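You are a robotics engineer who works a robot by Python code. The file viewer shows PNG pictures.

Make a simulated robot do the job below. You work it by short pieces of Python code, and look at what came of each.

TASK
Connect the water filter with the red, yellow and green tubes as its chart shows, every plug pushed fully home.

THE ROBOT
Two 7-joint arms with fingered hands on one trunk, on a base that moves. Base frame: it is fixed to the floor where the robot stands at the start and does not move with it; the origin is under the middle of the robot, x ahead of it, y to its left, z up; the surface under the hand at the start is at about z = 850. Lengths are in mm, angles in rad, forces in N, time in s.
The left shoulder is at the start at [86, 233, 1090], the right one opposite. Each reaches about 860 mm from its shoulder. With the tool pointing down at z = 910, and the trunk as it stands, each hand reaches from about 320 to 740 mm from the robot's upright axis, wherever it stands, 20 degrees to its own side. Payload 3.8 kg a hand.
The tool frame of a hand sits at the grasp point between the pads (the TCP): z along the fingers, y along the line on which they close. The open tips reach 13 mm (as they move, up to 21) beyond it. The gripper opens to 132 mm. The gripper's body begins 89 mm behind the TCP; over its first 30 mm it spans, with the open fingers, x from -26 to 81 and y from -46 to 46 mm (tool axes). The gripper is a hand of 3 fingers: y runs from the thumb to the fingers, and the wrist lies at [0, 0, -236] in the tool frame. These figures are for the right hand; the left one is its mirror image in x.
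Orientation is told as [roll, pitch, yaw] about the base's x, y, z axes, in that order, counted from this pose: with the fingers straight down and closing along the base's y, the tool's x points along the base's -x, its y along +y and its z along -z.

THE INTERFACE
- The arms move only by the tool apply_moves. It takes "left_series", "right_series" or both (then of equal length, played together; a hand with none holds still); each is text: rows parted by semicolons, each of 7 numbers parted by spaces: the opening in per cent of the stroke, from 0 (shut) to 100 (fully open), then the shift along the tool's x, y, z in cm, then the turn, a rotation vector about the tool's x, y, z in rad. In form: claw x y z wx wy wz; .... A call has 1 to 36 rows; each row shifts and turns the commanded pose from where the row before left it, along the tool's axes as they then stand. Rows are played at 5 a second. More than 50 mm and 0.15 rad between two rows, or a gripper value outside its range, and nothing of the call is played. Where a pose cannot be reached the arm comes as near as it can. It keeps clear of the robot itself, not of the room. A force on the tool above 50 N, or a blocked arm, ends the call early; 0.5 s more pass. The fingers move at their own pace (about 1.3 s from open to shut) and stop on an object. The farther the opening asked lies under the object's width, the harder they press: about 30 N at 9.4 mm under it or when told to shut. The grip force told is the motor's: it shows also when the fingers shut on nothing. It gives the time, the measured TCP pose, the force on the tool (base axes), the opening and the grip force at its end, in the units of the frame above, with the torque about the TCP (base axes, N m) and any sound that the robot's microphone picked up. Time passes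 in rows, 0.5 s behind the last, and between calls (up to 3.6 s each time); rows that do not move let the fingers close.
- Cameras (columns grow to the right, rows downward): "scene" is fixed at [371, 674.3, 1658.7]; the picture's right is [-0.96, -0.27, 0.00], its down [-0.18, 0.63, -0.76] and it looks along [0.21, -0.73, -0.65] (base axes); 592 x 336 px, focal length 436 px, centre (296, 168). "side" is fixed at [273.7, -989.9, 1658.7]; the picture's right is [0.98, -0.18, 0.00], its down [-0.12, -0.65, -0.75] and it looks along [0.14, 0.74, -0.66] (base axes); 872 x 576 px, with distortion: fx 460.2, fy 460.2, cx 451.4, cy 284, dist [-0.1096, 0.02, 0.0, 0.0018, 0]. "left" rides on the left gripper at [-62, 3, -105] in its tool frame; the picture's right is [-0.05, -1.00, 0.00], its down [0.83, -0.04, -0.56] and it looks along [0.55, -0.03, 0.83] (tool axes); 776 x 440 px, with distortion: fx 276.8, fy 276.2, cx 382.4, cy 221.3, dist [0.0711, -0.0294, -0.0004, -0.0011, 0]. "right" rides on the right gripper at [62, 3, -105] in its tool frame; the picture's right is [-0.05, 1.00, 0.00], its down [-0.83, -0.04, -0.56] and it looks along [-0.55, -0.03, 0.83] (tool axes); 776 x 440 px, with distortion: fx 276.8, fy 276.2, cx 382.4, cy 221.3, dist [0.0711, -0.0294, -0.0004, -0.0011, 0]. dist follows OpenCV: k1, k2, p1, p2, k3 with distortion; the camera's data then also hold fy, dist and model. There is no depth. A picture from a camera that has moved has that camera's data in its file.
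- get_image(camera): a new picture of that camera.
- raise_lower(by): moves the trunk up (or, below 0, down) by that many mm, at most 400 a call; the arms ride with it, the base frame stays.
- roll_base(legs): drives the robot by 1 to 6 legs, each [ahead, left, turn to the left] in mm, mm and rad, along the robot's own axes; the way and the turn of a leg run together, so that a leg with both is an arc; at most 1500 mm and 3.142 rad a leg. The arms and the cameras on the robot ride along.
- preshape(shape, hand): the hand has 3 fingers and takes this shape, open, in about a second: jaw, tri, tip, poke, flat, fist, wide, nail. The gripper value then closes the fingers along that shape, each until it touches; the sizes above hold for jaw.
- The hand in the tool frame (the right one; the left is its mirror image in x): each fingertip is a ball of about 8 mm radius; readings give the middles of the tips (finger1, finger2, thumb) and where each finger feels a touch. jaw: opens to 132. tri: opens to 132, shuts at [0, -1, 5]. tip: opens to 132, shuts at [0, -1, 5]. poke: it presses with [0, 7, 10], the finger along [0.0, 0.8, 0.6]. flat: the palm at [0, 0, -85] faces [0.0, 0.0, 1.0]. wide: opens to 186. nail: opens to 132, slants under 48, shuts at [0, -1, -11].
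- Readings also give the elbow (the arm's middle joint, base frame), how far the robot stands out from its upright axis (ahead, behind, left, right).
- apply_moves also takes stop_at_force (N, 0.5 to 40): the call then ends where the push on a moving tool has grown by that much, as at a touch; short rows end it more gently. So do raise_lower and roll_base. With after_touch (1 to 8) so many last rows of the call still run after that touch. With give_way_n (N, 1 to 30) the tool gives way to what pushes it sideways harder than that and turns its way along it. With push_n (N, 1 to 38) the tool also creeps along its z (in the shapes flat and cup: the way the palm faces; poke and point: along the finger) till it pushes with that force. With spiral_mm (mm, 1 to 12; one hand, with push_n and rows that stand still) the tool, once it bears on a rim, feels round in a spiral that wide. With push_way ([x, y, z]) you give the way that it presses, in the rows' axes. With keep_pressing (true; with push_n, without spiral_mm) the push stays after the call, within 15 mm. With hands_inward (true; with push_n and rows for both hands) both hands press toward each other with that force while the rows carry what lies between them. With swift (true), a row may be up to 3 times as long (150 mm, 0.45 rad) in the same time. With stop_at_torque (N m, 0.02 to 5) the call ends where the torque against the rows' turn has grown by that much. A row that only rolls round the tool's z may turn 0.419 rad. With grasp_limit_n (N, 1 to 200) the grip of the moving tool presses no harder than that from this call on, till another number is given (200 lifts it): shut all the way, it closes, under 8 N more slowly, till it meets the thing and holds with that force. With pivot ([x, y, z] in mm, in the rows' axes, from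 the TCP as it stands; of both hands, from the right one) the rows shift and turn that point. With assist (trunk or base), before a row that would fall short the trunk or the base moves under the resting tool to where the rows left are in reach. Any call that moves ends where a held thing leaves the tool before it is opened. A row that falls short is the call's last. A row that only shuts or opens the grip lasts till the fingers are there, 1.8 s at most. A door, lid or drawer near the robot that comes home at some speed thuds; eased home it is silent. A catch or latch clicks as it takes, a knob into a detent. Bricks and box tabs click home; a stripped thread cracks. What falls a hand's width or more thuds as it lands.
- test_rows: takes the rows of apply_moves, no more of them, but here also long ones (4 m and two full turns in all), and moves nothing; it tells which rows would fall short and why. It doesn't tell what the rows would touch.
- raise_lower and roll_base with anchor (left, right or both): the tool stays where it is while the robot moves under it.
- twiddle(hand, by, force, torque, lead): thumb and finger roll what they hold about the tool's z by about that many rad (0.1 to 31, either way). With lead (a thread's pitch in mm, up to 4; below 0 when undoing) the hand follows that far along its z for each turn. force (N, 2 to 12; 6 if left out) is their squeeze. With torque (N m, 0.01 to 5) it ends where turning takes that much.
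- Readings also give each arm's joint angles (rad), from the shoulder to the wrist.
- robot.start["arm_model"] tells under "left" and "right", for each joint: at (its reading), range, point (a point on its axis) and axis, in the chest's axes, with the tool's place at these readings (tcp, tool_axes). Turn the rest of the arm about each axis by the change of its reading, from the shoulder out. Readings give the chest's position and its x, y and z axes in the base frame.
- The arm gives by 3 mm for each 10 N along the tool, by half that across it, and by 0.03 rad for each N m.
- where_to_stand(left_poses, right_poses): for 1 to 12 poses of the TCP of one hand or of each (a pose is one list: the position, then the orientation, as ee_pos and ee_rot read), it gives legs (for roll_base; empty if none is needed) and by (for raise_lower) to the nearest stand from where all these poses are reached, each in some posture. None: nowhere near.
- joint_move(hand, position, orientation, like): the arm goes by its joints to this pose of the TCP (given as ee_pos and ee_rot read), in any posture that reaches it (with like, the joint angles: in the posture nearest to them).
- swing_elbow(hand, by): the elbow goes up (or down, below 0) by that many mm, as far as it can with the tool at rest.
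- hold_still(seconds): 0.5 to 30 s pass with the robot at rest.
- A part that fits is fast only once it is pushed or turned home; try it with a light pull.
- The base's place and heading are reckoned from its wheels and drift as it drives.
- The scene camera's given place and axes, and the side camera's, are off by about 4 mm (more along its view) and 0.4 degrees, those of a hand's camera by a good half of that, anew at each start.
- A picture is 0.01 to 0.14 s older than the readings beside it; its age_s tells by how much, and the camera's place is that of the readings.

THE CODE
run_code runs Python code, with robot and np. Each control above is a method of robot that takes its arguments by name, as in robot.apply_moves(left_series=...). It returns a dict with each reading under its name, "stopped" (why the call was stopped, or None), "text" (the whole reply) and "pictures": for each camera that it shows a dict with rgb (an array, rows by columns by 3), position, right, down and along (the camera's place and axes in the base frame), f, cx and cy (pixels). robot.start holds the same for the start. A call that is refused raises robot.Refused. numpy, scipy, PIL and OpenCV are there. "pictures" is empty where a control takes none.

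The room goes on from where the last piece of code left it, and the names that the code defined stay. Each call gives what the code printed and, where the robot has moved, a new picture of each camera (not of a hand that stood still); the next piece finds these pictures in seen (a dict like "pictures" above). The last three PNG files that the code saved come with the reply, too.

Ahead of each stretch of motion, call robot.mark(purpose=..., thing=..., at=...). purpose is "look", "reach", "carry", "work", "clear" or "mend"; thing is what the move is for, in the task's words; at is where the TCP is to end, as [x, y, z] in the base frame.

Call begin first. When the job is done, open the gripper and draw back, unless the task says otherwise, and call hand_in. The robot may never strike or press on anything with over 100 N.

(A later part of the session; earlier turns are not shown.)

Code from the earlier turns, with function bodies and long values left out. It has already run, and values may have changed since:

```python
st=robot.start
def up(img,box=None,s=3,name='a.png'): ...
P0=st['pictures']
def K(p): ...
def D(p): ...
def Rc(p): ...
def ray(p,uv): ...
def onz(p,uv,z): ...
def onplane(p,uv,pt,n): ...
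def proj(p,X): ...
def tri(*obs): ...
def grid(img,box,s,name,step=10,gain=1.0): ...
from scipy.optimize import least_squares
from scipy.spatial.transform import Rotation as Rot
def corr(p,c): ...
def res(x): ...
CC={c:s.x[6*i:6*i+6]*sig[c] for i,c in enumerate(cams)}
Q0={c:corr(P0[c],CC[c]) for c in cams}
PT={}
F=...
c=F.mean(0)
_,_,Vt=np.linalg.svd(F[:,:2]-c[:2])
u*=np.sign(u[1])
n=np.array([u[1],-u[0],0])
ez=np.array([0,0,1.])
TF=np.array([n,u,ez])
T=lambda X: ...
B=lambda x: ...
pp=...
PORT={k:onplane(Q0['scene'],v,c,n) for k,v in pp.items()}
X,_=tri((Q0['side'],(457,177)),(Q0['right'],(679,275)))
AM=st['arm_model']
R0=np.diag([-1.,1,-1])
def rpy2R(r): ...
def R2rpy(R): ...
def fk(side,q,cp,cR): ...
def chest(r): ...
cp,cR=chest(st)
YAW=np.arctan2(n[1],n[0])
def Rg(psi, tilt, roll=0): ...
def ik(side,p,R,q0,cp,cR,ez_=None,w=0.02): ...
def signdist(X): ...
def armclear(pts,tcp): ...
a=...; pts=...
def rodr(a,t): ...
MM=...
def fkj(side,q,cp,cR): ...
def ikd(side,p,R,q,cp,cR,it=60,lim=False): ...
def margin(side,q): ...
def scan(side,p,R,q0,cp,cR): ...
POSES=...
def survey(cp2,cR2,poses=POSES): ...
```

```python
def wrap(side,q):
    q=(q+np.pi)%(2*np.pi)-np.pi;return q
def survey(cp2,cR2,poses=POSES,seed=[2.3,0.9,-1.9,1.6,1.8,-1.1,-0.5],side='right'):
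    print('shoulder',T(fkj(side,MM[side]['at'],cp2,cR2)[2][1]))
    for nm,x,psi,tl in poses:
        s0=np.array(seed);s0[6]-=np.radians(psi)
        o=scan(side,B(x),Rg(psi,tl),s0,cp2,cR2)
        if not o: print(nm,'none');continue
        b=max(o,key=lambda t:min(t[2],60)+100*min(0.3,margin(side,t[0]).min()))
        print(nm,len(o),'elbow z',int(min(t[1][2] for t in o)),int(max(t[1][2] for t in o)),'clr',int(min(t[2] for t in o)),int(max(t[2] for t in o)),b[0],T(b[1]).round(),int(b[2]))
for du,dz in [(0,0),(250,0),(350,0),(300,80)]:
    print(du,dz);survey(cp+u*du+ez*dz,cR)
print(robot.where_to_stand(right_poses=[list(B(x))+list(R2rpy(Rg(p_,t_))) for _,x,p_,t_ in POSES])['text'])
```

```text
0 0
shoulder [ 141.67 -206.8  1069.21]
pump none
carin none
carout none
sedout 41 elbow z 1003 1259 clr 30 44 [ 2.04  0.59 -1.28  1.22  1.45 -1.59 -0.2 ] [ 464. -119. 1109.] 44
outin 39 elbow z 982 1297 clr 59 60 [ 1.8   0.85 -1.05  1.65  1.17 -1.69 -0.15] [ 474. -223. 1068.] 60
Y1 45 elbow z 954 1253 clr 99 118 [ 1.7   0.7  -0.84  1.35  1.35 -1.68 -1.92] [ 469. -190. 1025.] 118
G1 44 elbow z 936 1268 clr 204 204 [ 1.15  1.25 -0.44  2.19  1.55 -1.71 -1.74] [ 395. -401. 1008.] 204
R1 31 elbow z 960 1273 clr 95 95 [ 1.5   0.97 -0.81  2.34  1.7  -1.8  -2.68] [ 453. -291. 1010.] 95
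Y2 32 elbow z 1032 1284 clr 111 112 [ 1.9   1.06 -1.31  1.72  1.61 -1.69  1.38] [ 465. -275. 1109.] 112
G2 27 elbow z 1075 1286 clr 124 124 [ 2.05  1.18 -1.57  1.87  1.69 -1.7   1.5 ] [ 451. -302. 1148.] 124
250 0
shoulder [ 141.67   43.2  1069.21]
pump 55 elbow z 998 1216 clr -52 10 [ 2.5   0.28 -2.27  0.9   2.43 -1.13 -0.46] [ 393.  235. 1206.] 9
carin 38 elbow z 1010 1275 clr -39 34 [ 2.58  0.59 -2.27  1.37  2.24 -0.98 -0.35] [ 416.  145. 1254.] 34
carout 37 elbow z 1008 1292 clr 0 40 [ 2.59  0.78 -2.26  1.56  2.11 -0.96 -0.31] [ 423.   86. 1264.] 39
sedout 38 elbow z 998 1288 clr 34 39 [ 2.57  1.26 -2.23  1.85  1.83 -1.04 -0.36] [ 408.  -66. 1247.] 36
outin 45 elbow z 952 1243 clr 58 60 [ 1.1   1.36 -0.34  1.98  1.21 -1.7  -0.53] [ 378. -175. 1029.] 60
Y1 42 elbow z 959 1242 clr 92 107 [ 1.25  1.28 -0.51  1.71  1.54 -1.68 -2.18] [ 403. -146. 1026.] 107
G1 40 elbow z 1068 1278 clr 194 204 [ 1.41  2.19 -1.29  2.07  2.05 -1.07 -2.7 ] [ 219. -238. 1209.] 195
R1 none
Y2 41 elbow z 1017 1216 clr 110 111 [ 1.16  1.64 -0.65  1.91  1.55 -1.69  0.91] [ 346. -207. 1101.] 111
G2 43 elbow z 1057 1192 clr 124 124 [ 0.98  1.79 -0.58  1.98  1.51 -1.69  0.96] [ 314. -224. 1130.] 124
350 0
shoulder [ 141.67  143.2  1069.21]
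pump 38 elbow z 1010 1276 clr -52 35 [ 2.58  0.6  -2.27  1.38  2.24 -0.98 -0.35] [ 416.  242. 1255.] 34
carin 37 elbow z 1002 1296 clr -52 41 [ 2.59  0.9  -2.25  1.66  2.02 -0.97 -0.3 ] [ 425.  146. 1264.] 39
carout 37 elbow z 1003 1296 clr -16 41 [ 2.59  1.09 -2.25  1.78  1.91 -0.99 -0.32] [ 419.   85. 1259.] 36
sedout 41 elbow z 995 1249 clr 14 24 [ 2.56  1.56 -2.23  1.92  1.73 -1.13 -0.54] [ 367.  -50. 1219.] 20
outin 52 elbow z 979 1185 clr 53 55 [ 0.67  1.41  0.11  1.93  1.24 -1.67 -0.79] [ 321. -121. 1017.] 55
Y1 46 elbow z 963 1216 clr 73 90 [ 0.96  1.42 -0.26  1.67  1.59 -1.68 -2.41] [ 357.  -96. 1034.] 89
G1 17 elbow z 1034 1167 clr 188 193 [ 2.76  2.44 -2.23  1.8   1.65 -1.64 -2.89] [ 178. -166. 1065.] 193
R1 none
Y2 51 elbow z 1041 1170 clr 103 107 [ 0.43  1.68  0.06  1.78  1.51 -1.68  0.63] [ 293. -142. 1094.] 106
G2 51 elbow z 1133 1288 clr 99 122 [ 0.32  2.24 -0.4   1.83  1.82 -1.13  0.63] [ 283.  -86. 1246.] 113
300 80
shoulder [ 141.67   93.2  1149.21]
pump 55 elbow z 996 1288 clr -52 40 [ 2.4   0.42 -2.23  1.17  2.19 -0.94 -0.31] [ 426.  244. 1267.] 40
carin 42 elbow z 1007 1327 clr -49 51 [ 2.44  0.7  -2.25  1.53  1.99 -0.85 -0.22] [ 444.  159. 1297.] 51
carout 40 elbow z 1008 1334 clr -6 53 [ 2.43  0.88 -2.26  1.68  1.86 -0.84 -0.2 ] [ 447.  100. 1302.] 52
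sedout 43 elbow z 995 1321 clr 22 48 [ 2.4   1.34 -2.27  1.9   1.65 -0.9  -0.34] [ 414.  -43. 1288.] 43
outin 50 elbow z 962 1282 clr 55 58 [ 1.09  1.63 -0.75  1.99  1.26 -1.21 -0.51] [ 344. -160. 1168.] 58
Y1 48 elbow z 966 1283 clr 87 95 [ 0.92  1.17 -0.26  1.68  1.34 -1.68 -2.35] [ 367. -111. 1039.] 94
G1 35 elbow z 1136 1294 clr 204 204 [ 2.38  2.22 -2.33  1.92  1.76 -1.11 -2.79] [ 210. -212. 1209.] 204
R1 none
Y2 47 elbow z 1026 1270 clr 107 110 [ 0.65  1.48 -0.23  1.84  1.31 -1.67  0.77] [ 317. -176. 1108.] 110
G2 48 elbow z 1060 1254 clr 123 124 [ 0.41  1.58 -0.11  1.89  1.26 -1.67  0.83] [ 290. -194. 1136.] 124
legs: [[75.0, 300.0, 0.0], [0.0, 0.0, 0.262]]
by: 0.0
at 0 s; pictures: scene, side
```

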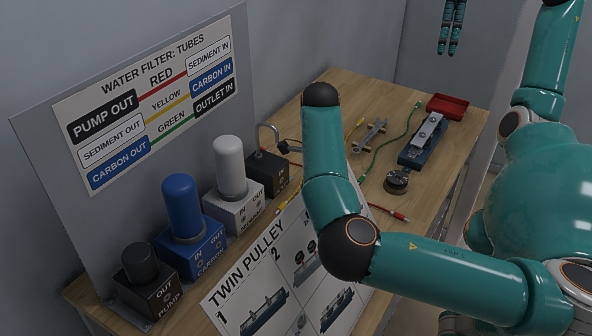

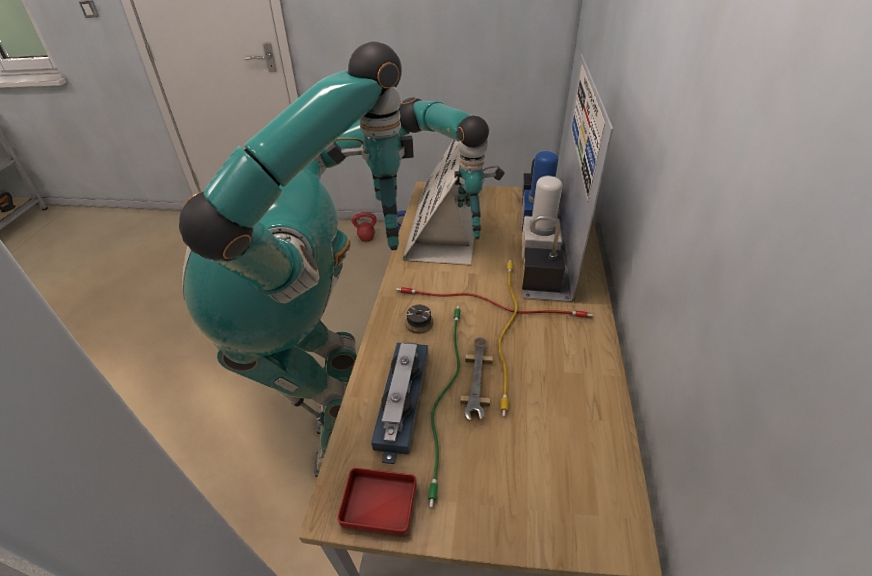

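```python
from scipy.interpolate import PchipInterpolator
from scipy.spatial.transform import Slerp
S=dict(st)
def pose(side,r=None):
    r=r or S; return np.array(r[side+'_ee_pos'],float),rpy2R(r[side+'_ee_rot'])
def path(p0,Ra,g0,wps,v=32,w=0.12,nmin=2,ease=True,N=None):
    # wps: list of (pos,R,opening); smooth path through them
    P=[p0]+[np.array(x[0],float) for x in wps];Rs=[Ra]+[x[1] for x in wps];G=[g0]+[x[2] for x in wps]
    s=[0]
    for i in range(1,len(P)):
        s.append(s[-1]+max(np.linalg.norm(P[i]-P[i-1])/v,Rot.from_matrix(Rs[i]@Rs[i-1].T).magnitude()/w,1e-3))
    s=np.array(s);L=s[-1]
    f=PchipInterpolator(s,np.array(P)) if len(P)>2 else (lambda t: P[0]+np.outer(np.array(t)/L,P[1]-P[0]))
    sl=Slerp(s,Rot.from_matrix(Rs))
    if N is None: N=max(nmin,int(np.ceil(L))+(2 if ease else 0))
    d=np.ones(N)
    if ease and N>=5: d[0]=d[-1]=0.35;d[1]=d[-2]=0.75
    t=np.clip(np.cumsum(d)/d.sum()*L,0,L)
    return [(a,b,c) for a,b,c in zip(f(t),sl(t).as_matrix(),np.interp(t,s,G))]
def rows(p0,Ra,pl):
    out=[];p,R=p0,Ra
    for a,b,g in pl:
        sft=R.T@(a-p)/10;wv=Rot.from_matrix(R.T@b).as_rotvec()
        out.append('%.1f %.3f %.3f %.3f %.4f %.4f %.4f'%(g,*sft,*wv));p,R=a,b
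    return '; '.join(out)
def show(r,side='right'):
    global S
    S=dict(r);p,R=pose(side);a=TF@(-R[:,0])
    print('t',r['t'],'stopped',r['stopped'],'| T',T(p).round(1),'psi %.1f tilt %.1f'%(np.degrees(np.arctan2(a[1],a[0])),np.degrees(np.arcsin(a[2]))),'F',T(r[side+'_contact_force']).round(1),'tq',r[side+'_torque'],'w',r[side+'_width'],'ff',r[side+'_finger_force'])
    a_,b_,pts,_=fkj(side,r[side+'_joint angles'],*chest(r))
    print(' q',r[side+'_joint angles'],'elbow',T(r[side+'_elbow']).round(),'clr',armclear(pts,a_).round(),'chest',r['chest position'],'base',r['robot x, y, heading'])
    for l in r['text'].split('\n'):
        if not any(l.startswith(k) for k in ['t:','left_','right_','trunk','robot x','stands','chest']): print(' >',l)
        elif l.startswith(side) and ('tip' in l or 'touch' in l): print(' >',l)
p,R=pose('left')
plL=path(p,R,100,[(B((528,150,1015)),R,85),(B((535,160,1130)),R,50),(B((490,220,1190)),R,40),(B((330,350,1190)),R,40),(B((190,400,1130)),R,40),(B((150,400,1050)),R,40)],v=36)
rl=rows(p,R,plL);print(len(plL))
print(robot.test_rows(left_series=rl)['text'])
q=np.array(S['left_joint angles'])
for a,b,g in plL:
    q,e=ikd('left',a,b,q,cp,cR,lim=True);_,_,pts,_=fkj('left',q,cp,cR);print(T(a).round(),round(e),q,armclear(pts,a).round())
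```

```text
22
left hand would fall short: row 17, 18 (row 17: joint 1, 6 at its end (1 is at the shoulder); short by 11.0 mm and 0.0 rad; another posture of the arm reaches the last pose; with assist the robot looks for a place from which the rows are in reach)
left fingertips at the last pose, as now bent (base frame): [[272.0, 412.0, 1046.0], [248.0, 412.0, 1046.0], [260.0, 263.0, 1047.0]]
[498. 150. 992.] 0 [ 2.2   0.67 -1.22  1.4  -1.36  1.75 -0.33] [97. 48. 15.]
[ 523.  150. 1007.] 0 [ 2.23  0.61 -1.23  1.24 -1.37  1.78 -0.42] [95. 52. 40.]
[ 531.  151. 1034.] 0 [ 2.28  0.58 -1.22  1.13 -1.36  1.82 -0.48] [102.  69.  50.]
[ 534.  154. 1072.] 0 [ 2.35  0.56 -1.21  1.01 -1.35  1.89 -0.54] [115.  94.  65.]
[ 535.  158. 1111.] 0 [ 2.42  0.52 -1.21  0.88 -1.34  1.95 -0.61] [130. 118.  89.]
[ 533.  164. 1141.] 0 [ 2.48  0.5  -1.21  0.76 -1.34  2.01 -0.67] [145. 137. 111.]
[ 518.  185. 1170.] 0 [ 2.57  0.57 -1.34  0.78 -1.2   2.01 -0.71] [174. 168. 128.]
[ 496.  213. 1189.] 0 [ 2.62  0.69 -1.42  0.89 -1.11  2.01 -0.7 ] [200. 193. 137.]
[ 475.  236. 1190.] 0 [ 2.61  0.8  -1.4   1.04 -1.09  2.01 -0.66] [213. 204. 134.]
[ 450.  261. 1190.] 0 [ 2.6   0.92 -1.39  1.18 -1.06  2.01 -0.62] [227. 215. 132.]
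[ 422.  285. 1190.] 0 [ 2.61  1.04 -1.39  1.32 -1.03  2.01 -0.6 ] [246. 229. 133.]
[ 393.  309. 1190.] 0 [ 2.63  1.15 -1.41  1.43 -0.99  2.01 -0.59] [269. 245. 140.]
[ 362.  330. 1190.] 0 [ 2.67  1.26 -1.45  1.54 -0.95  2.01 -0.59] [294. 262. 152.]
[ 333.  349. 1190.] 0 [ 2.74  1.36 -1.51  1.62 -0.91  2.01 -0.61] [318. 279. 167.]
[ 301.  364. 1187.] 1 [ 2.81  1.46 -1.58  1.72 -0.88  2.01 -0.61] [319. 295. 184.]
[ 267.  379. 1176.] 2 [ 2.89  1.58 -1.65  1.83 -0.86  2.01 -0.61] [321. 306. 201.]
[ 233.  391. 1160.] 5 [ 2.97  1.7  -1.7   1.95 -0.84  2.01 -0.61] [322. 312. 219.]
[ 204.  398. 1142.] 13 [ 2.97  1.8  -1.68  2.06 -0.83  2.01 -0.58] [322. 317. 235.]
[ 182.  401. 1121.] 14 [ 2.97  1.89 -1.67  2.16 -0.83  2.01 -0.56] [322. 319. 244.]
[ 165.  401. 1091.] 5 [ 2.94  1.99 -1.66  2.27 -0.85  2.01 -0.56] [322. 313. 245.]
[ 154.  401. 1063.] 0 [ 2.91  2.06 -1.68  2.36 -0.88  1.99 -0.56] [321. 307. 241.]
[ 150.  400. 1050.] 0 [ 2.9   2.1  -1.69  2.41 -0.9   1.97 -0.57] [321. 303. 238.]
at 0 s; pictures: scene, side
```

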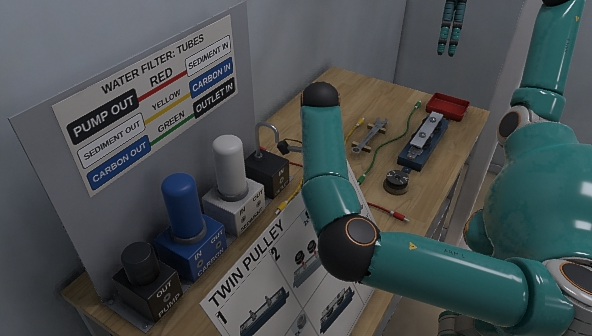

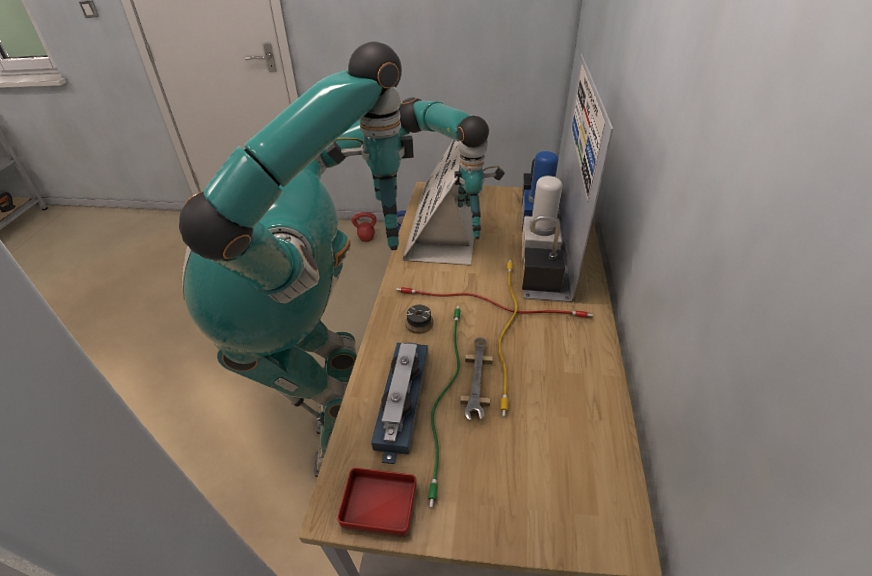

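```python
p,R=pose('left')
Ry=lambda d:Rot.from_euler('y',-np.radians(d)).as_matrix()
plL=path(p,R,100,[(B((528,150,1015)),R,85),(B((537,160,1125)),Ry(4)@R,50),(B((495,230,1180)),Ry(14)@R,40),(B((360,390,1180)),Ry(24)@R,40),(B((225,500,1110)),Ry(26)@R,40),(B((180,530,1000)),Ry(26)@R,40)],v=38)
rl=rows(p,R,plL);print(len(plL))
tr=robot.test_rows(left_series=rl)['text'];print(tr)
q=np.array(S['left_joint angles']);ok=True
for a,b,g in plL:
    q,e=ikd('left',a,b,q,cp,cR,lim=True);_,_,pts,_=fkj('left',q,cp,cR)
    dmin=min(signdist(a+b@np.array(o)) for o in [(26,60,0),(26,-60,0),(26,60,-60),(26,46,-110),(-81,0,-110),(-26,60,0)])
    print(T(a).round(),round(e),q,armclear(pts,a).round(),round(dmin));ok&=dmin>10
if ok and 'fall short' not in tr:
    robot.mark(purpose='clear',thing='left hand out of the gap before the water filter',at=list(plL[-1][0]))
    r=robot.apply_moves(left_series=rl);show(r,'left')
```

```text
23
every row is in reach
left fingertips at the last pose, as now bent (base frame): [[339.0, 528.0, 1002.0], [318.0, 528.0, 991.0], [328.0, 379.0, 998.0]]
[498. 150. 992.] 0 [ 2.2   0.67 -1.22  1.4  -1.36  1.75 -0.33] [97. 48. 16.] 19
[ 523.  150. 1007.] 0 [ 2.24  0.61 -1.23  1.23 -1.37  1.78 -0.42] [95. 53. 41.] 38
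[ 532.  152. 1037.] 0 [ 2.29  0.59 -1.22  1.14 -1.37  1.82 -0.47] [104.  72.  50.] 47
[ 536.  155. 1077.] 0 [ 2.36  0.57 -1.21  1.05 -1.36  1.87 -0.52] [119.  99.  66.] 48
[ 537.  159. 1115.] 0 [ 2.43  0.55 -1.2   0.95 -1.36  1.92 -0.57] [135. 124.  90.] 48
[ 532.  169. 1144.] 0 [ 2.47  0.59 -1.2   0.98 -1.37  1.94 -0.58] [152. 145. 106.] 49
[ 515.  198. 1169.] 0 [ 2.49  0.71 -1.18  1.12 -1.38  1.94 -0.55] [173. 169. 118.] 53
[ 495.  230. 1180.] 0 [ 2.48  0.85 -1.15  1.29 -1.38  1.94 -0.51] [191. 187. 121.] 56
[ 475.  258. 1180.] 0 [ 2.46  0.96 -1.13  1.43 -1.37  1.93 -0.49] [205. 198. 118.] 56
[ 453.  287. 1180.] 0 [ 2.44  1.08 -1.11  1.55 -1.36  1.93 -0.49] [223. 213. 119.] 54
[ 428.  317. 1180.] 0 [ 2.42  1.2  -1.08  1.67 -1.34  1.93 -0.5 ] [244. 230. 124.] 59
[ 403.  345. 1180.] 0 [ 2.4   1.32 -1.05  1.76 -1.32  1.92 -0.52] [268. 249. 134.] 73
[ 377.  373. 1180.] 0 [ 2.38  1.44 -1.02  1.85 -1.3   1.92 -0.56] [294. 269. 147.] 92
[ 352.  398. 1180.] 0 [ 2.36  1.56 -0.99  1.91 -1.28  1.91 -0.61] [312. 289. 163.] 113
[ 324.  423. 1173.] 0 [ 2.33  1.69 -0.97  1.96 -1.25  1.89 -0.67] [311. 306. 179.] 134
[ 294.  448. 1161.] 0 [ 2.3   1.83 -0.96  2.03 -1.21  1.85 -0.75] [311. 319. 195.] 154
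[ 266.  470. 1145.] 0 [ 2.26  1.99 -0.97  2.09 -1.19  1.79 -0.85] [310. 329. 212.] 170
[ 241.  489. 1125.] 0 [ 2.23  2.14 -1.01  2.15 -1.17  1.72 -0.95] [310. 338. 225.] 183
[ 221.  503. 1105.] 0 [ 2.22  2.26 -1.07  2.2  -1.17  1.65 -1.04] [310. 343. 232.] 190
[ 205.  514. 1078.] 0 [ 2.22  2.37 -1.16  2.25 -1.19  1.57 -1.12] [310. 344. 233.] 191
[ 191.  523. 1043.] 0 [ 2.21  2.48 -1.27  2.31 -1.23  1.47 -1.19] [310. 339. 228.] 186
[ 183.  528. 1014.] 0 [ 2.2   2.54 -1.37  2.36 -1.28  1.39 -1.23] [310. 332. 221.] 179
[ 180.  530. 1000.] 1 [ 2.2   2.57 -1.42  2.38 -1.31  1.35 -1.25] [310. 327. 217.] 175
t 5.1 stopped None | T [ 179.   531.2 1000.9] psi 16.9 tilt 26.0 F [-0.3 -0.2 -0.1] tq [0.0, 0.0, 0.01] w 51.9 ff 0.1
 q [2.419, 2.56, -1.532, 2.377, -1.375, 1.491, -1.225] elbow [-197.  490. 1101.] clr [312. 329. 218.] chest [40.4, -0.1, 1078.0] base [-2.9, 1.1, -0.001]
 > left_fingertips: [[-12.3, 34.5, 5.2], [11.7, 33.9, 5.3], [0.8, -35.8, 4.0]]
 > left joints allow a turn about the tool's z of: [1.745, -4.189]
at 5 s; pictures: scene, left, side
```

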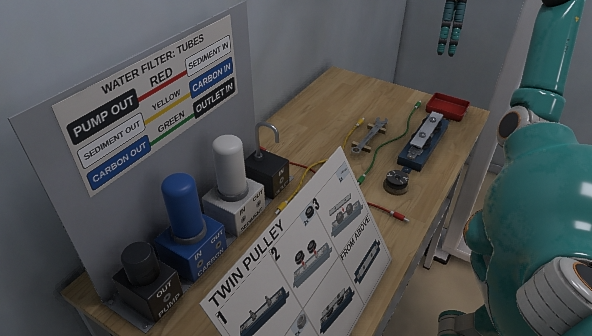

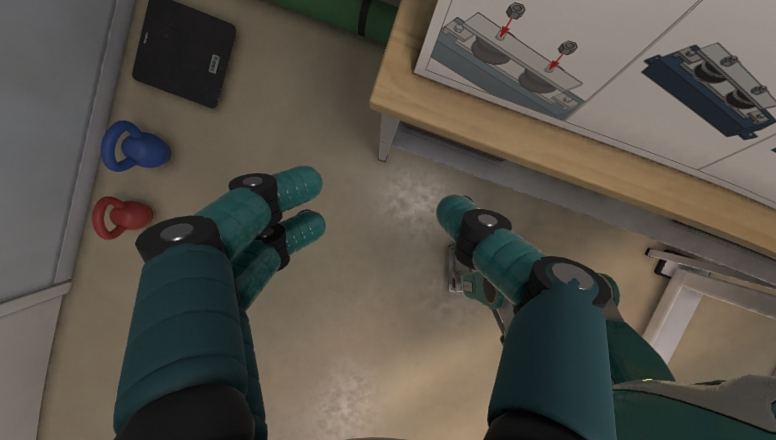

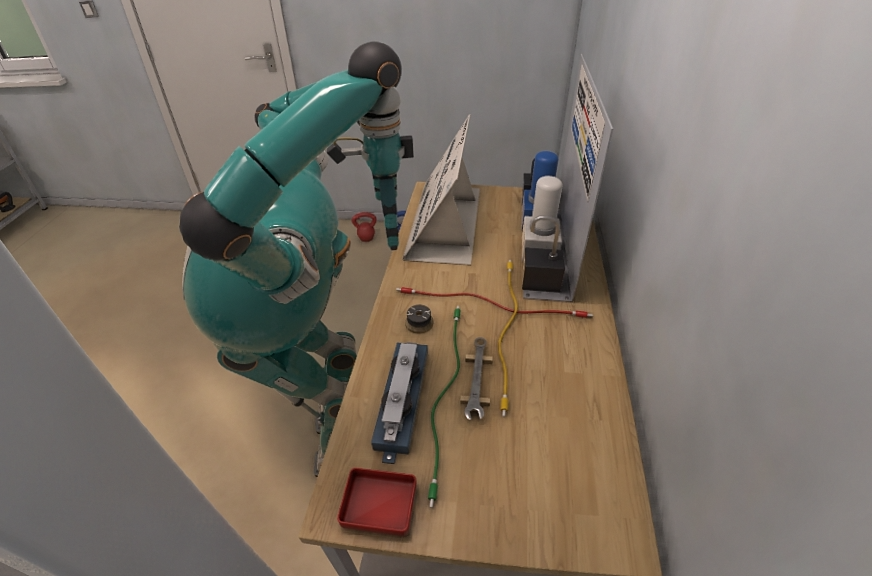

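```python
P1=dict(seen)
print('sign top',T(tri((corr(P1['scene'],CC['scene']),(199,303)),(corr(P1['side'],CC['side']),(470,114)))[0]),T(tri((corr(P1['scene'],CC['scene']),(340,145)),(corr(P1['side'],CC['side']),(457,177)))[0]))
robot.mark(purpose='reach',thing='yellow tube plug',at=list(B((597,106,865))))
r=robot.preshape(shape='tip',hand='right');show(r)
```

```text
sign top [ 447.62  539.74 1115.78] [ 449.73  120.93 1119.43]
t 6.0 stopped None | T [ 373.7 -233.1 1234.2] psi 17.0 tilt 0.1 F [-0.4  0.8  0.3] tq [0.01, 0.0, -0.03] w 131.6 ff 0.1
 q [0.871, 2.496, 0.234, 1.655, -0.545, 2.009, 2.077] elbow [ 181. -405. 1320.] clr [352. 464. 380.] chest [40.4, -0.1, 1078.0] base [-2.9, 1.1, -0.001]
 > right_shape: tip
 > right_fingertips: [[11.7, 73.3, 4.5], [-12.7, 74.1, 5.3], [0.6, -75.0, 3.7]]
at 6 s; pictures: scene, side
```

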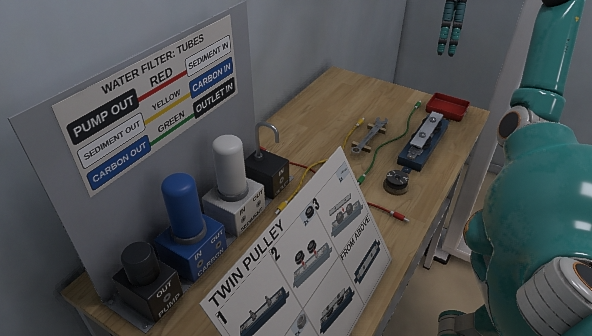

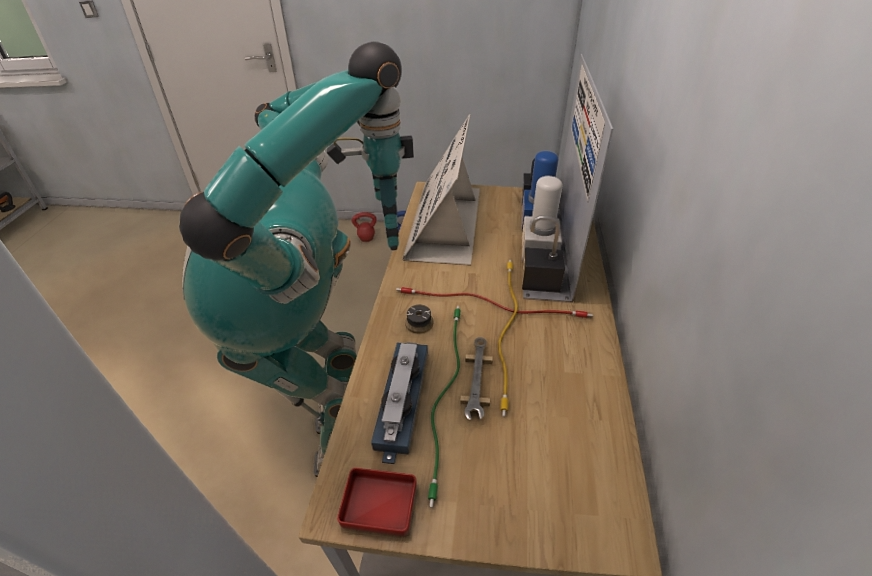

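```python
from scipy.optimize import minimize
cp,cR=chest(S);qs=np.array(S['right_joint angles'])
ph,Rh=B((575,70,960)),Rg(90,4,0)
o=scan('right',ph,Rh,[1.8,0.8,-1,1.5,1.4,-1.6,-1.9],cp,cR)
for t in o[::5]: print(t[0],T(t[1]).round(),round(t[2]))
qh=min(o,key=lambda t:abs(t[1][2]-1200))[0]
def linpath(qa,qb,N=21):
    X=np.array([fkj('right',qa+(qb-qa)*t,cp,cR)[0] for t in np.linspace(0,1,N)])
    d=X[-1]-X[0];t=np.clip((X-X[0])@d/(d@d),0,1)
    return X,np.linalg.norm(X-X[0]-np.outer(t,d),axis=1).max(),min(X[0,2],X[-1,2])-X[:,2].min()
X,dev,sink=linpath(qs,qh);print(qh,dev,sink);print(T(X).round())
def cost(q):
    X,dev,sink=linpath(qs,q,13);x=T(X)
    L=np.linalg.norm(np.diff(X,axis=0),axis=1).sum()+np.linalg.norm(X[-1]-ph)
    return 300*np.sum((q-qh)**2)+L+5*max(0,dev-175)**2+5*max(0,sink-20)**2+5*max(0,x[:,0].max()-620)**2+5*max(0,1020-x[:,2].min())**2+5*max(0,x[:,1].max()-20)**2+1e4*max(0,q[5]+0.5)**2
best=None
for k in range(4):
    s_=minimize(cost,qs+(qh-qs)*[0.6,0.8,0.9,1][k],method='L-BFGS-B',bounds=[(a+.15,b-.15) for a,b in MM['right']['rg']])
    print(s_.fun,s_.x)
    if best is None or s_.fun<best.fun:best=s_
qt=best.x;X,dev,sink=linpath(qs,qt);print(dev,sink);print(T(X).round());a,b,pts,_=fkj('right',qt,cp,cR);print(TF@b,T(pts).round())
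```

```text
[ 1.81  0.76 -0.74  1.43  1.42 -1.97 -1.83] [ 475. -197. 1068.] 105
[ 1.94  0.86 -1.    1.44  1.61 -1.79 -1.82] [ 474. -215. 1110.] 105
[ 2.1   0.93 -1.28  1.45  1.77 -1.63 -1.84] [ 468. -222. 1153.] 105
[ 2.27  0.95 -1.56  1.45  1.93 -1.47 -1.89] [ 456. -221. 1195.] 105
[ 2.44  0.93 -1.84  1.45  2.1  -1.33 -1.96] [ 441. -211. 1233.] 105
[ 2.59  0.87 -2.1   1.44  2.29 -1.2  -2.05] [ 423. -194. 1267.] 105
[ 2.72  0.78 -2.35  1.44  2.51 -1.1  -2.18] [ 402. -170. 1295.] 105
[ 2.31  0.95 -1.62  1.45  1.97 -1.44 -1.9 ] 374.73199077918395 0.0
[[ 373. -233. 1234.]
 [ 390. -201. 1234.]
 [ 407. -171. 1249.]
 [ 426. -147. 1276.]
 [ 449. -133. 1311.]
 [ 478. -128. 1348.]
 [ 514. -133. 1380.]
 [ 557. -142. 1403.]
 [ 606. -151. 1412.]
 [ 658. -156. 1406.]
 [ 708. -151. 1384.]
 [ 752. -135. 1349.]
 [ 786. -108. 1302.]
 [ 806.  -72. 1249.]
 [ 809.  -31. 1191.]
 [ 795.    9. 1134.]
 [ 766.   43. 1081.]
 [ 725.   68. 1034.]
 [ 677.   81.  997.]
 [ 625.   81.  972.]
 [ 575.   70.  960.]]
1469.3030488530144 [ 2.8   1.42 -1.61  2.04  1.04 -1.15 -1.9 ]
1449.2168672550388 [ 2.35  1.61 -1.67  2.22  1.06 -0.65 -1.89]
1448.983055949822 [ 2.32  1.61 -1.66  2.22  1.06 -0.63 -1.9 ]
1469.0328645423747 [ 2.55  1.57 -1.61  2.2   0.99 -0.89 -1.89]
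176.59315029271468 0.0
[[ 373. -233. 1234.]
 [ 383. -213. 1224.]
 [ 392. -191. 1221.]
 [ 401. -169. 1224.]
 [ 411. -148. 1231.]
 [ 421. -129. 1243.]
 [ 433. -113. 1258.]
 [ 448.  -99. 1273.]
 [ 464.  -88. 1287.]
 [ 483.  -79. 1298.]
 [ 504.  -71. 1306.]
 [ 526.  -63. 1307.]
 [ 548.  -53. 1303.]
 [ 570.  -43. 1291.]
 [ 589.  -30. 1272.]
 [ 605.  -17. 1247.]
 [ 616.   -3. 1216.]
 [ 621.    9. 1180.]
 [ 621.   18. 1141.]
 [ 615.   22. 1099.]
 [ 603.   20. 1058.]]
[[ 0.63 -0.5   0.6 ]
 [-0.75 -0.18  0.64]
 [-0.21 -0.85 -0.49]] [[ 106. -149. 1069.]
 [ 150. -198. 1092.]
 [ 209. -268. 1123.]
 [ 368. -413. 1199.]
 [ 417. -326. 1197.]
 [ 462. -130. 1173.]
 [ 495.  -95. 1147.]]
at 6 s; pictures: none, as the robot has not moved
```

```python
def toolcam(side):
    sx=1 if side=='right' else -1
    pic=P0[side];p,R=pose(side,st)
    q=dict(pic);q['position']=R.T@(pic['position']-p)
    for k in ['right','down','along']:q[k]=R.T@pic[k]
    return q
TL=toolcam('left');TR=toolcam('right');print(TR['position'],Rc(TR).round(4).tolist())
ex=np.array([1.,0,0])
print('40%')
for uv,x in [((253,183),-21),((178,230),-23),((487,218),-9),((572,275),-11),((305,184),-12),((455,210),0),((135,245),-23),((610,290),-11)]: print(uv,onplane(TL,uv,[x,0,0],ex))
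print('open')
for uv,x in [((181,183),-21),((150,238),-23),((565,223),-9),((578,278),-11)]: print(uv,onplane(TL,uv,[x,0,0],ex))
grid(P1['left']['rgb'],(90,140,640,440),2,'a.png',step=20,gain=1.5)
```

```text
[  62.99    3.96 -105.57] [[-0.0523, 0.9986, -0.0006], [-0.8306, -0.0438, -0.5551], [-0.5544, -0.0285, 0.8318]]
40%
(253, 183) [-21.    40.17 -24.82]
(178, 230) [-23.    44.97 -53.26]
(487, 218) [ -9.   -38.8  -20.14]
(572, 275) [-11.   -51.24 -49.96]
(305, 184) [-12.    29.5   -5.83]
(455, 210) [  0.   -33.36  -0.33]
(135, 245) [-23.    49.92 -58.86]
(610, 290) [-11.   -57.9  -54.74]
open
(181, 183) [-21.    59.93 -27.33]
(150, 238) [-23.    48.67 -56.43]
(565, 223) [ -9.   -65.98 -21.26]
(578, 278) [-11.   -52.2  -50.99]
at 6 s; pictures: a.png
```

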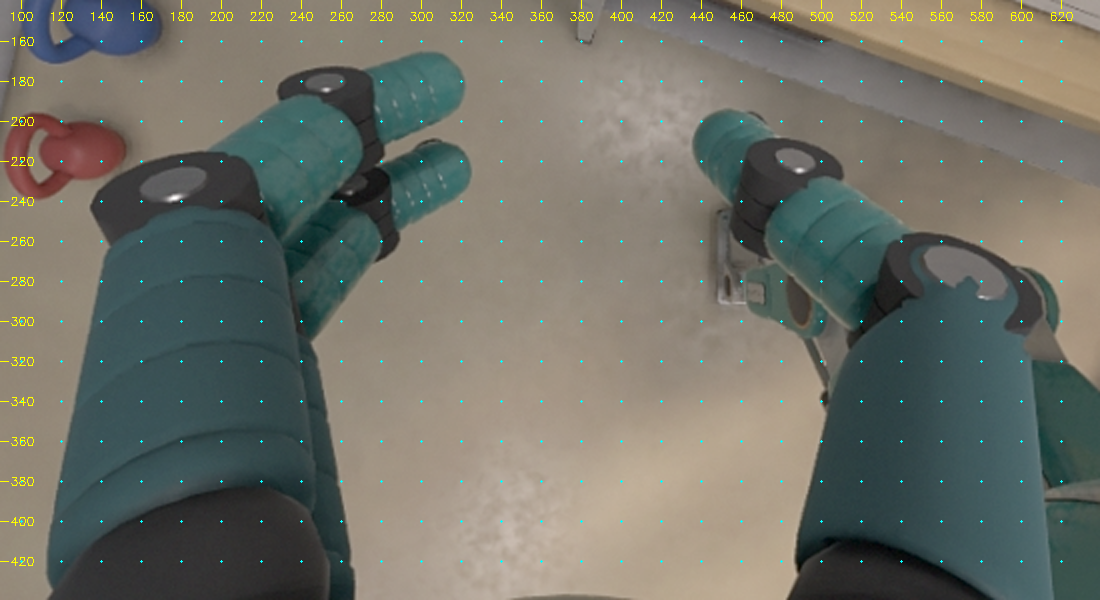

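```python
ph,Rh=B((570,80,960)),Rg(108,3,0)
o=scan('right',ph,Rh,[1.8,0.8,-1,1.5,1.4,-1.6,-2.2],cp,cR)
qh=min(o,key=lambda t:abs(t[1][2]-1220))[0];print(qh)
def cost(q):
    X,dev,sink=linpath(qs,q,13);x=T(X)
    L=np.linalg.norm(np.diff(X,axis=0),axis=1).sum()+np.linalg.norm(X[-1]-ph)
    return 300*np.sum((q-qh)**2)+L+5*max(0,dev-180)**2+5*max(0,sink-20)**2+5*max(0,x[:,0].max()-590)**2+5*max(0,1050-x[:,2].min())**2+5*max(0,x[:,1].max()-0)**2+1e4*max(0,q[5]+0.7)**2
s_=minimize(cost,qt,method='L-BFGS-B',bounds=[(a+.15,b-.15) for a,b in MM['right']['rg']]);qt=s_.x
X,dev,sink=linpath(qs,qt);print(qt,dev,sink,T(X[-1]));a,b,pts,_=fkj('right',qt,cp,cR);print(TF@b,T(pts).round())
robot.mark(purpose='reach',thing='yellow tube plug',at=list(B((597,108,866))))
try:
    r=robot.joint_move(hand='right',position=list(a),orientation=list(R2rpy(b)),like=list(qt));show(r)
except robot.Refused as e: print('refused',e)
```

```text
[ 2.38  0.9  -1.74  1.41  2.06 -1.41 -2.24]
[ 2.47  1.73 -1.67  2.32  1.15 -0.69 -2.24] 181.60739026605657 0.0 [ 574.17   -0.14 1104.92]
[[ 0.74 -0.25  0.63]
 [-0.67 -0.38  0.64]
 [ 0.08 -0.89 -0.44]] [[ 106. -149. 1069.]
 [ 149. -197. 1095.]
 [ 199. -275. 1125.]
 [ 337. -437. 1205.]
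 [ 383. -349. 1215.]
 [ 426. -151. 1210.]
 [ 460. -116. 1185.]]
t 11.5 stopped None | T [ 574.    -0.7 1104.7] psi 137.8 tilt -4.5 F [-0.2 -0.1  0.4] tq [-0.03, 0.03, -0.02] w 131.7 ff 0.1
 q [2.395, 1.73, -1.59, 2.321, 1.145, -0.705, -2.243] elbow [ 339. -438. 1201.] clr [346. 248. 159.] chest [40.3, -0.1, 1078.4] base [-2.9, 1.1, -0.001]
 > right_shape: tip
 > right_fingertips: [[11.7, 73.3, 4.5], [-12.7, 74.1, 5.3], [0.6, -75.0, 3.7]]
at 12 s; pictures: scene, right, side
```

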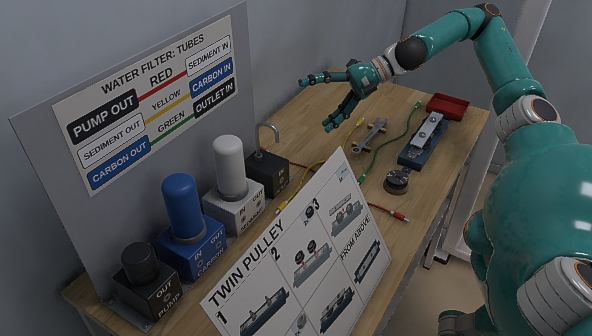

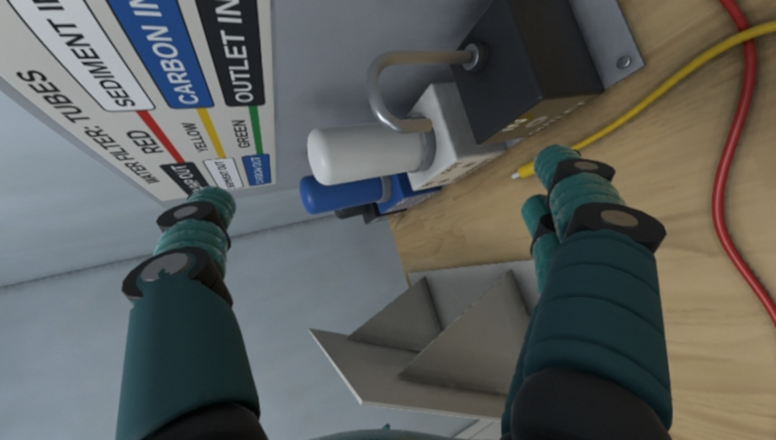

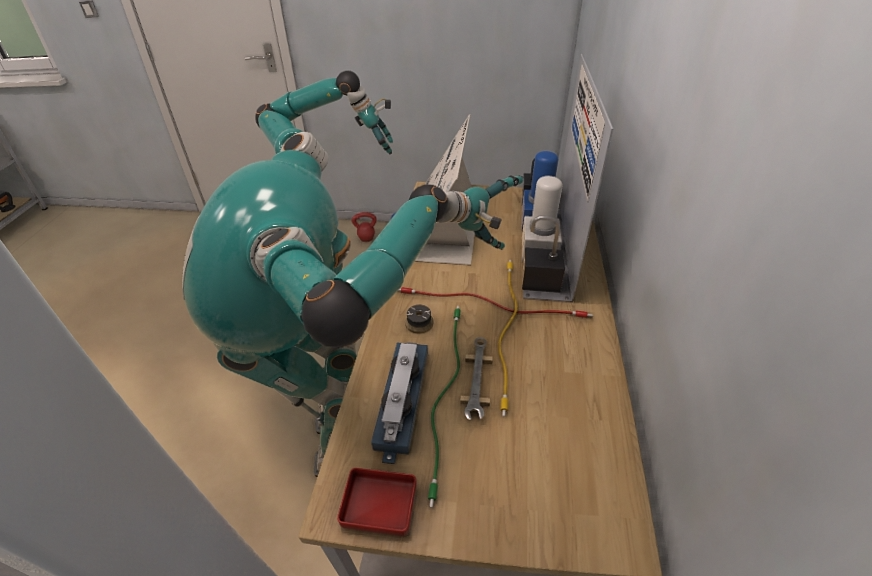

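```python
PICS=[('start',P0['right'],dict(st)),('jm',seen['right'],dict(S))]
G=100
def sim(pl,side='right',verbose=False):
    q=np.array(S[side+'_joint angles']);cp,cR=chest(S);worst=1e9;emax=0;mm=9
    for a,b,g in pl:
        q,e=ikd(side,a,b,q,cp,cR,lim=True);_,_,pts,_=fkj(side,q,cp,cR);c=armclear(pts,a).min()
        worst=min(worst,c);emax=max(emax,e);mm=min(mm,margin(side,q).min())
        if verbose:print(T(a).round(),round(e),q,T(pts[3]).round(),round(c))
    print('sim: rows',len(pl),'err',round(emax,1),'clr',round(worst),'margin',round(mm,2),'q',q,'elbow',T(pts[3]).round())
    return worst,emax
def go(wps,v=32,w=0.12,tail=0,check=True,dry=False,N=None,ease=True,**kw):
    global G
    p,R=pose('right');pl=path(p,R,G,wps,v=v,w=w,N=N,ease=ease);pl+= [pl[-1]]*tail
    c,e=sim(pl,verbose=dry);rs=rows(p,R,pl)
    if dry: return pl
    if check and (c<8 or e>3): print('NOT PLAYED');return
    r=robot.apply_moves(right_series=rs,**kw);G=pl[-1][2];show(r)
    if 'right' in r['pictures']: PICS.append(('m',r['pictures']['right'],dict(r)))
    return r
r=go([(B((572,55,1010)),Slerp([0,1],Rot.from_matrix([pose('right')[1],Rg(108,3)]))(0.7).as_matrix(),40),(B((572,95,925)),Rg(108,3),24)],v=30,w=0.13)
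```

```text
sim: rows 12 err 0.0 clr 88 margin 0.21 q [ 2.3   0.85 -1.7   1.39  1.99 -1.37 -2.21] elbow [ 457. -189. 1195.]
t 14.4 stopped None | T [570.9  94.3 925.4] psi 108.1 tilt 2.8 F [-0.1 -0.3 -0.1] tq [-0.02, 0.02, 0.03] w 29.7 ff 0.0
 q [2.293, 0.848, -1.691, 1.386, 1.99, -1.382, -2.213] elbow [ 458. -188. 1194.] clr [263. 101.  94.] chest [39.4, 0.2, 1080.6] base [-2.9, 1.1, -0.001]
 > right_shape: tip
 > right_fingertips: [[12.1, 22.1, 3.8], [-11.9, 22.0, 4.1], [0.2, -19.9, 2.7]]
 > right joints allow a turn about the tool's z of: [5.585, -0.698]
at 14 s; pictures: scene, right, side
```

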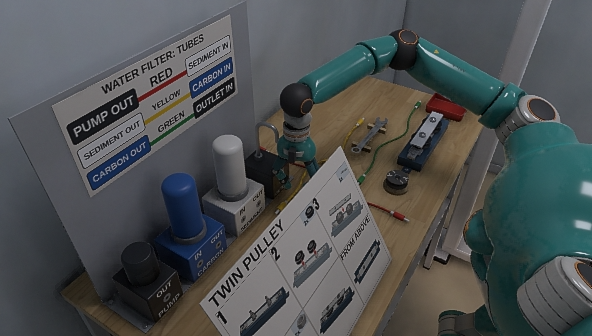

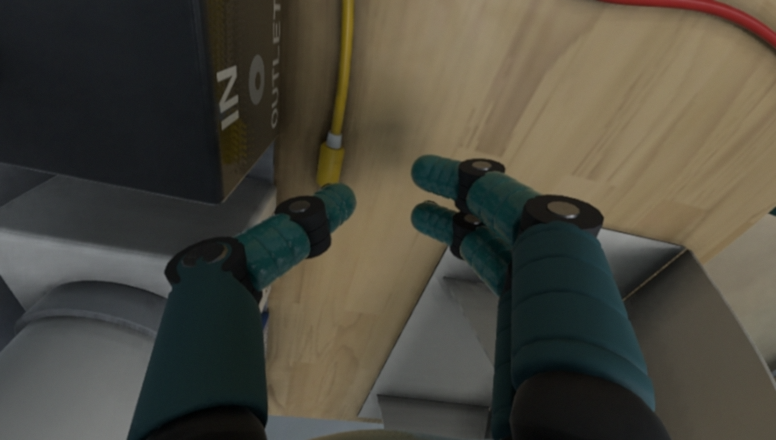

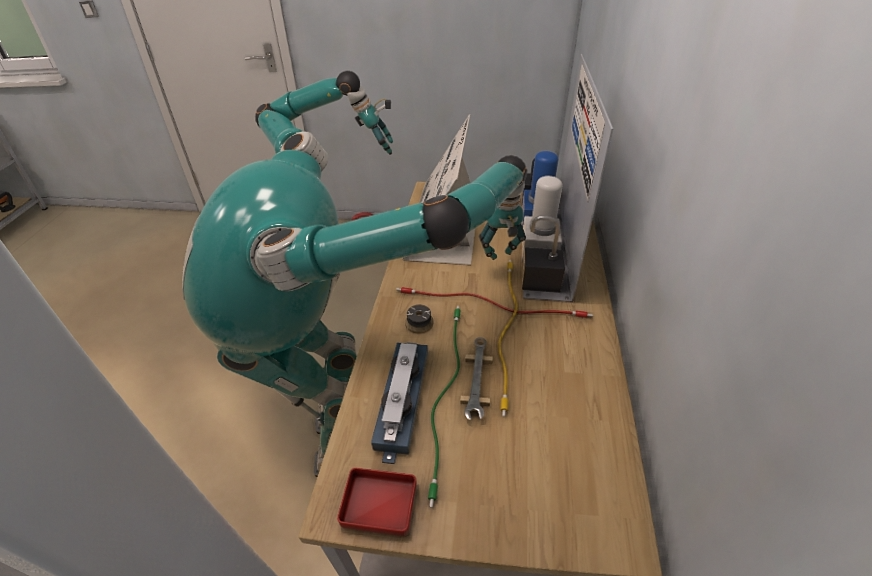

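```python
grid(PICS[2][1]['rgb'],(190,40,400,260),6,'a.png',gain=1.7)
grid(PICS[1][1]['rgb'],(390,0,660,230),5,'b.png',gain=1.5)
grid(PICS[2][1]['rgb'],(400,140,720,440),4,'c.png',gain=1.7)
```

```text
Traceback (most recent call last):
  File "code18", line 2, in <module>
    grid(PICS[2][1]['rgb'],(190,40,400,260),6,'a.png',gain=1.7)
         ~~~~^^^
IndexError: list index out of range
at 14 s; pictures: none, as the robot has not moved
```

```python
print(r['pictures'].keys(),seen.keys())
PICS.append(('hoverY1',seen['right'],dict(S)))
grid(PICS[2][1]['rgb'],(190,40,400,260),6,'a.png',gain=1.7)
grid(PICS[1][1]['rgb'],(390,0,660,230),5,'b.png',gain=1.5)
grid(PICS[2][1]['rgb'],(400,140,720,440),4,'c.png',gain=1.7)
for nm,p_,s_ in PICS:
    a,b=pose('right',s_);print(b.T@(p_['position']-a),(Rc(p_)@b).round(4).tolist())
```

```text
dict_keys([]) dict_keys(['scene', 'right', 'left', 'side'])
[  62.99    3.96 -105.57] [[-0.0523, 0.9986, -0.0006], [-0.8306, -0.0438, -0.5551], [-0.5544, -0.0285, 0.8318]]
[  62.2     2.62 -104.45] [[-0.052, 0.9986, -0.002], [-0.8318, -0.0445, -0.5533], [-0.5526, -0.0272, 0.833]]
[  61.9     2.18 -105.28] [[-0.0521, 0.9987, 0.0018], [-0.8299, -0.0423, -0.5564], [-0.5555, -0.0304, 0.831]]
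at 14 s; pictures: a.png, b.png, c.png
```

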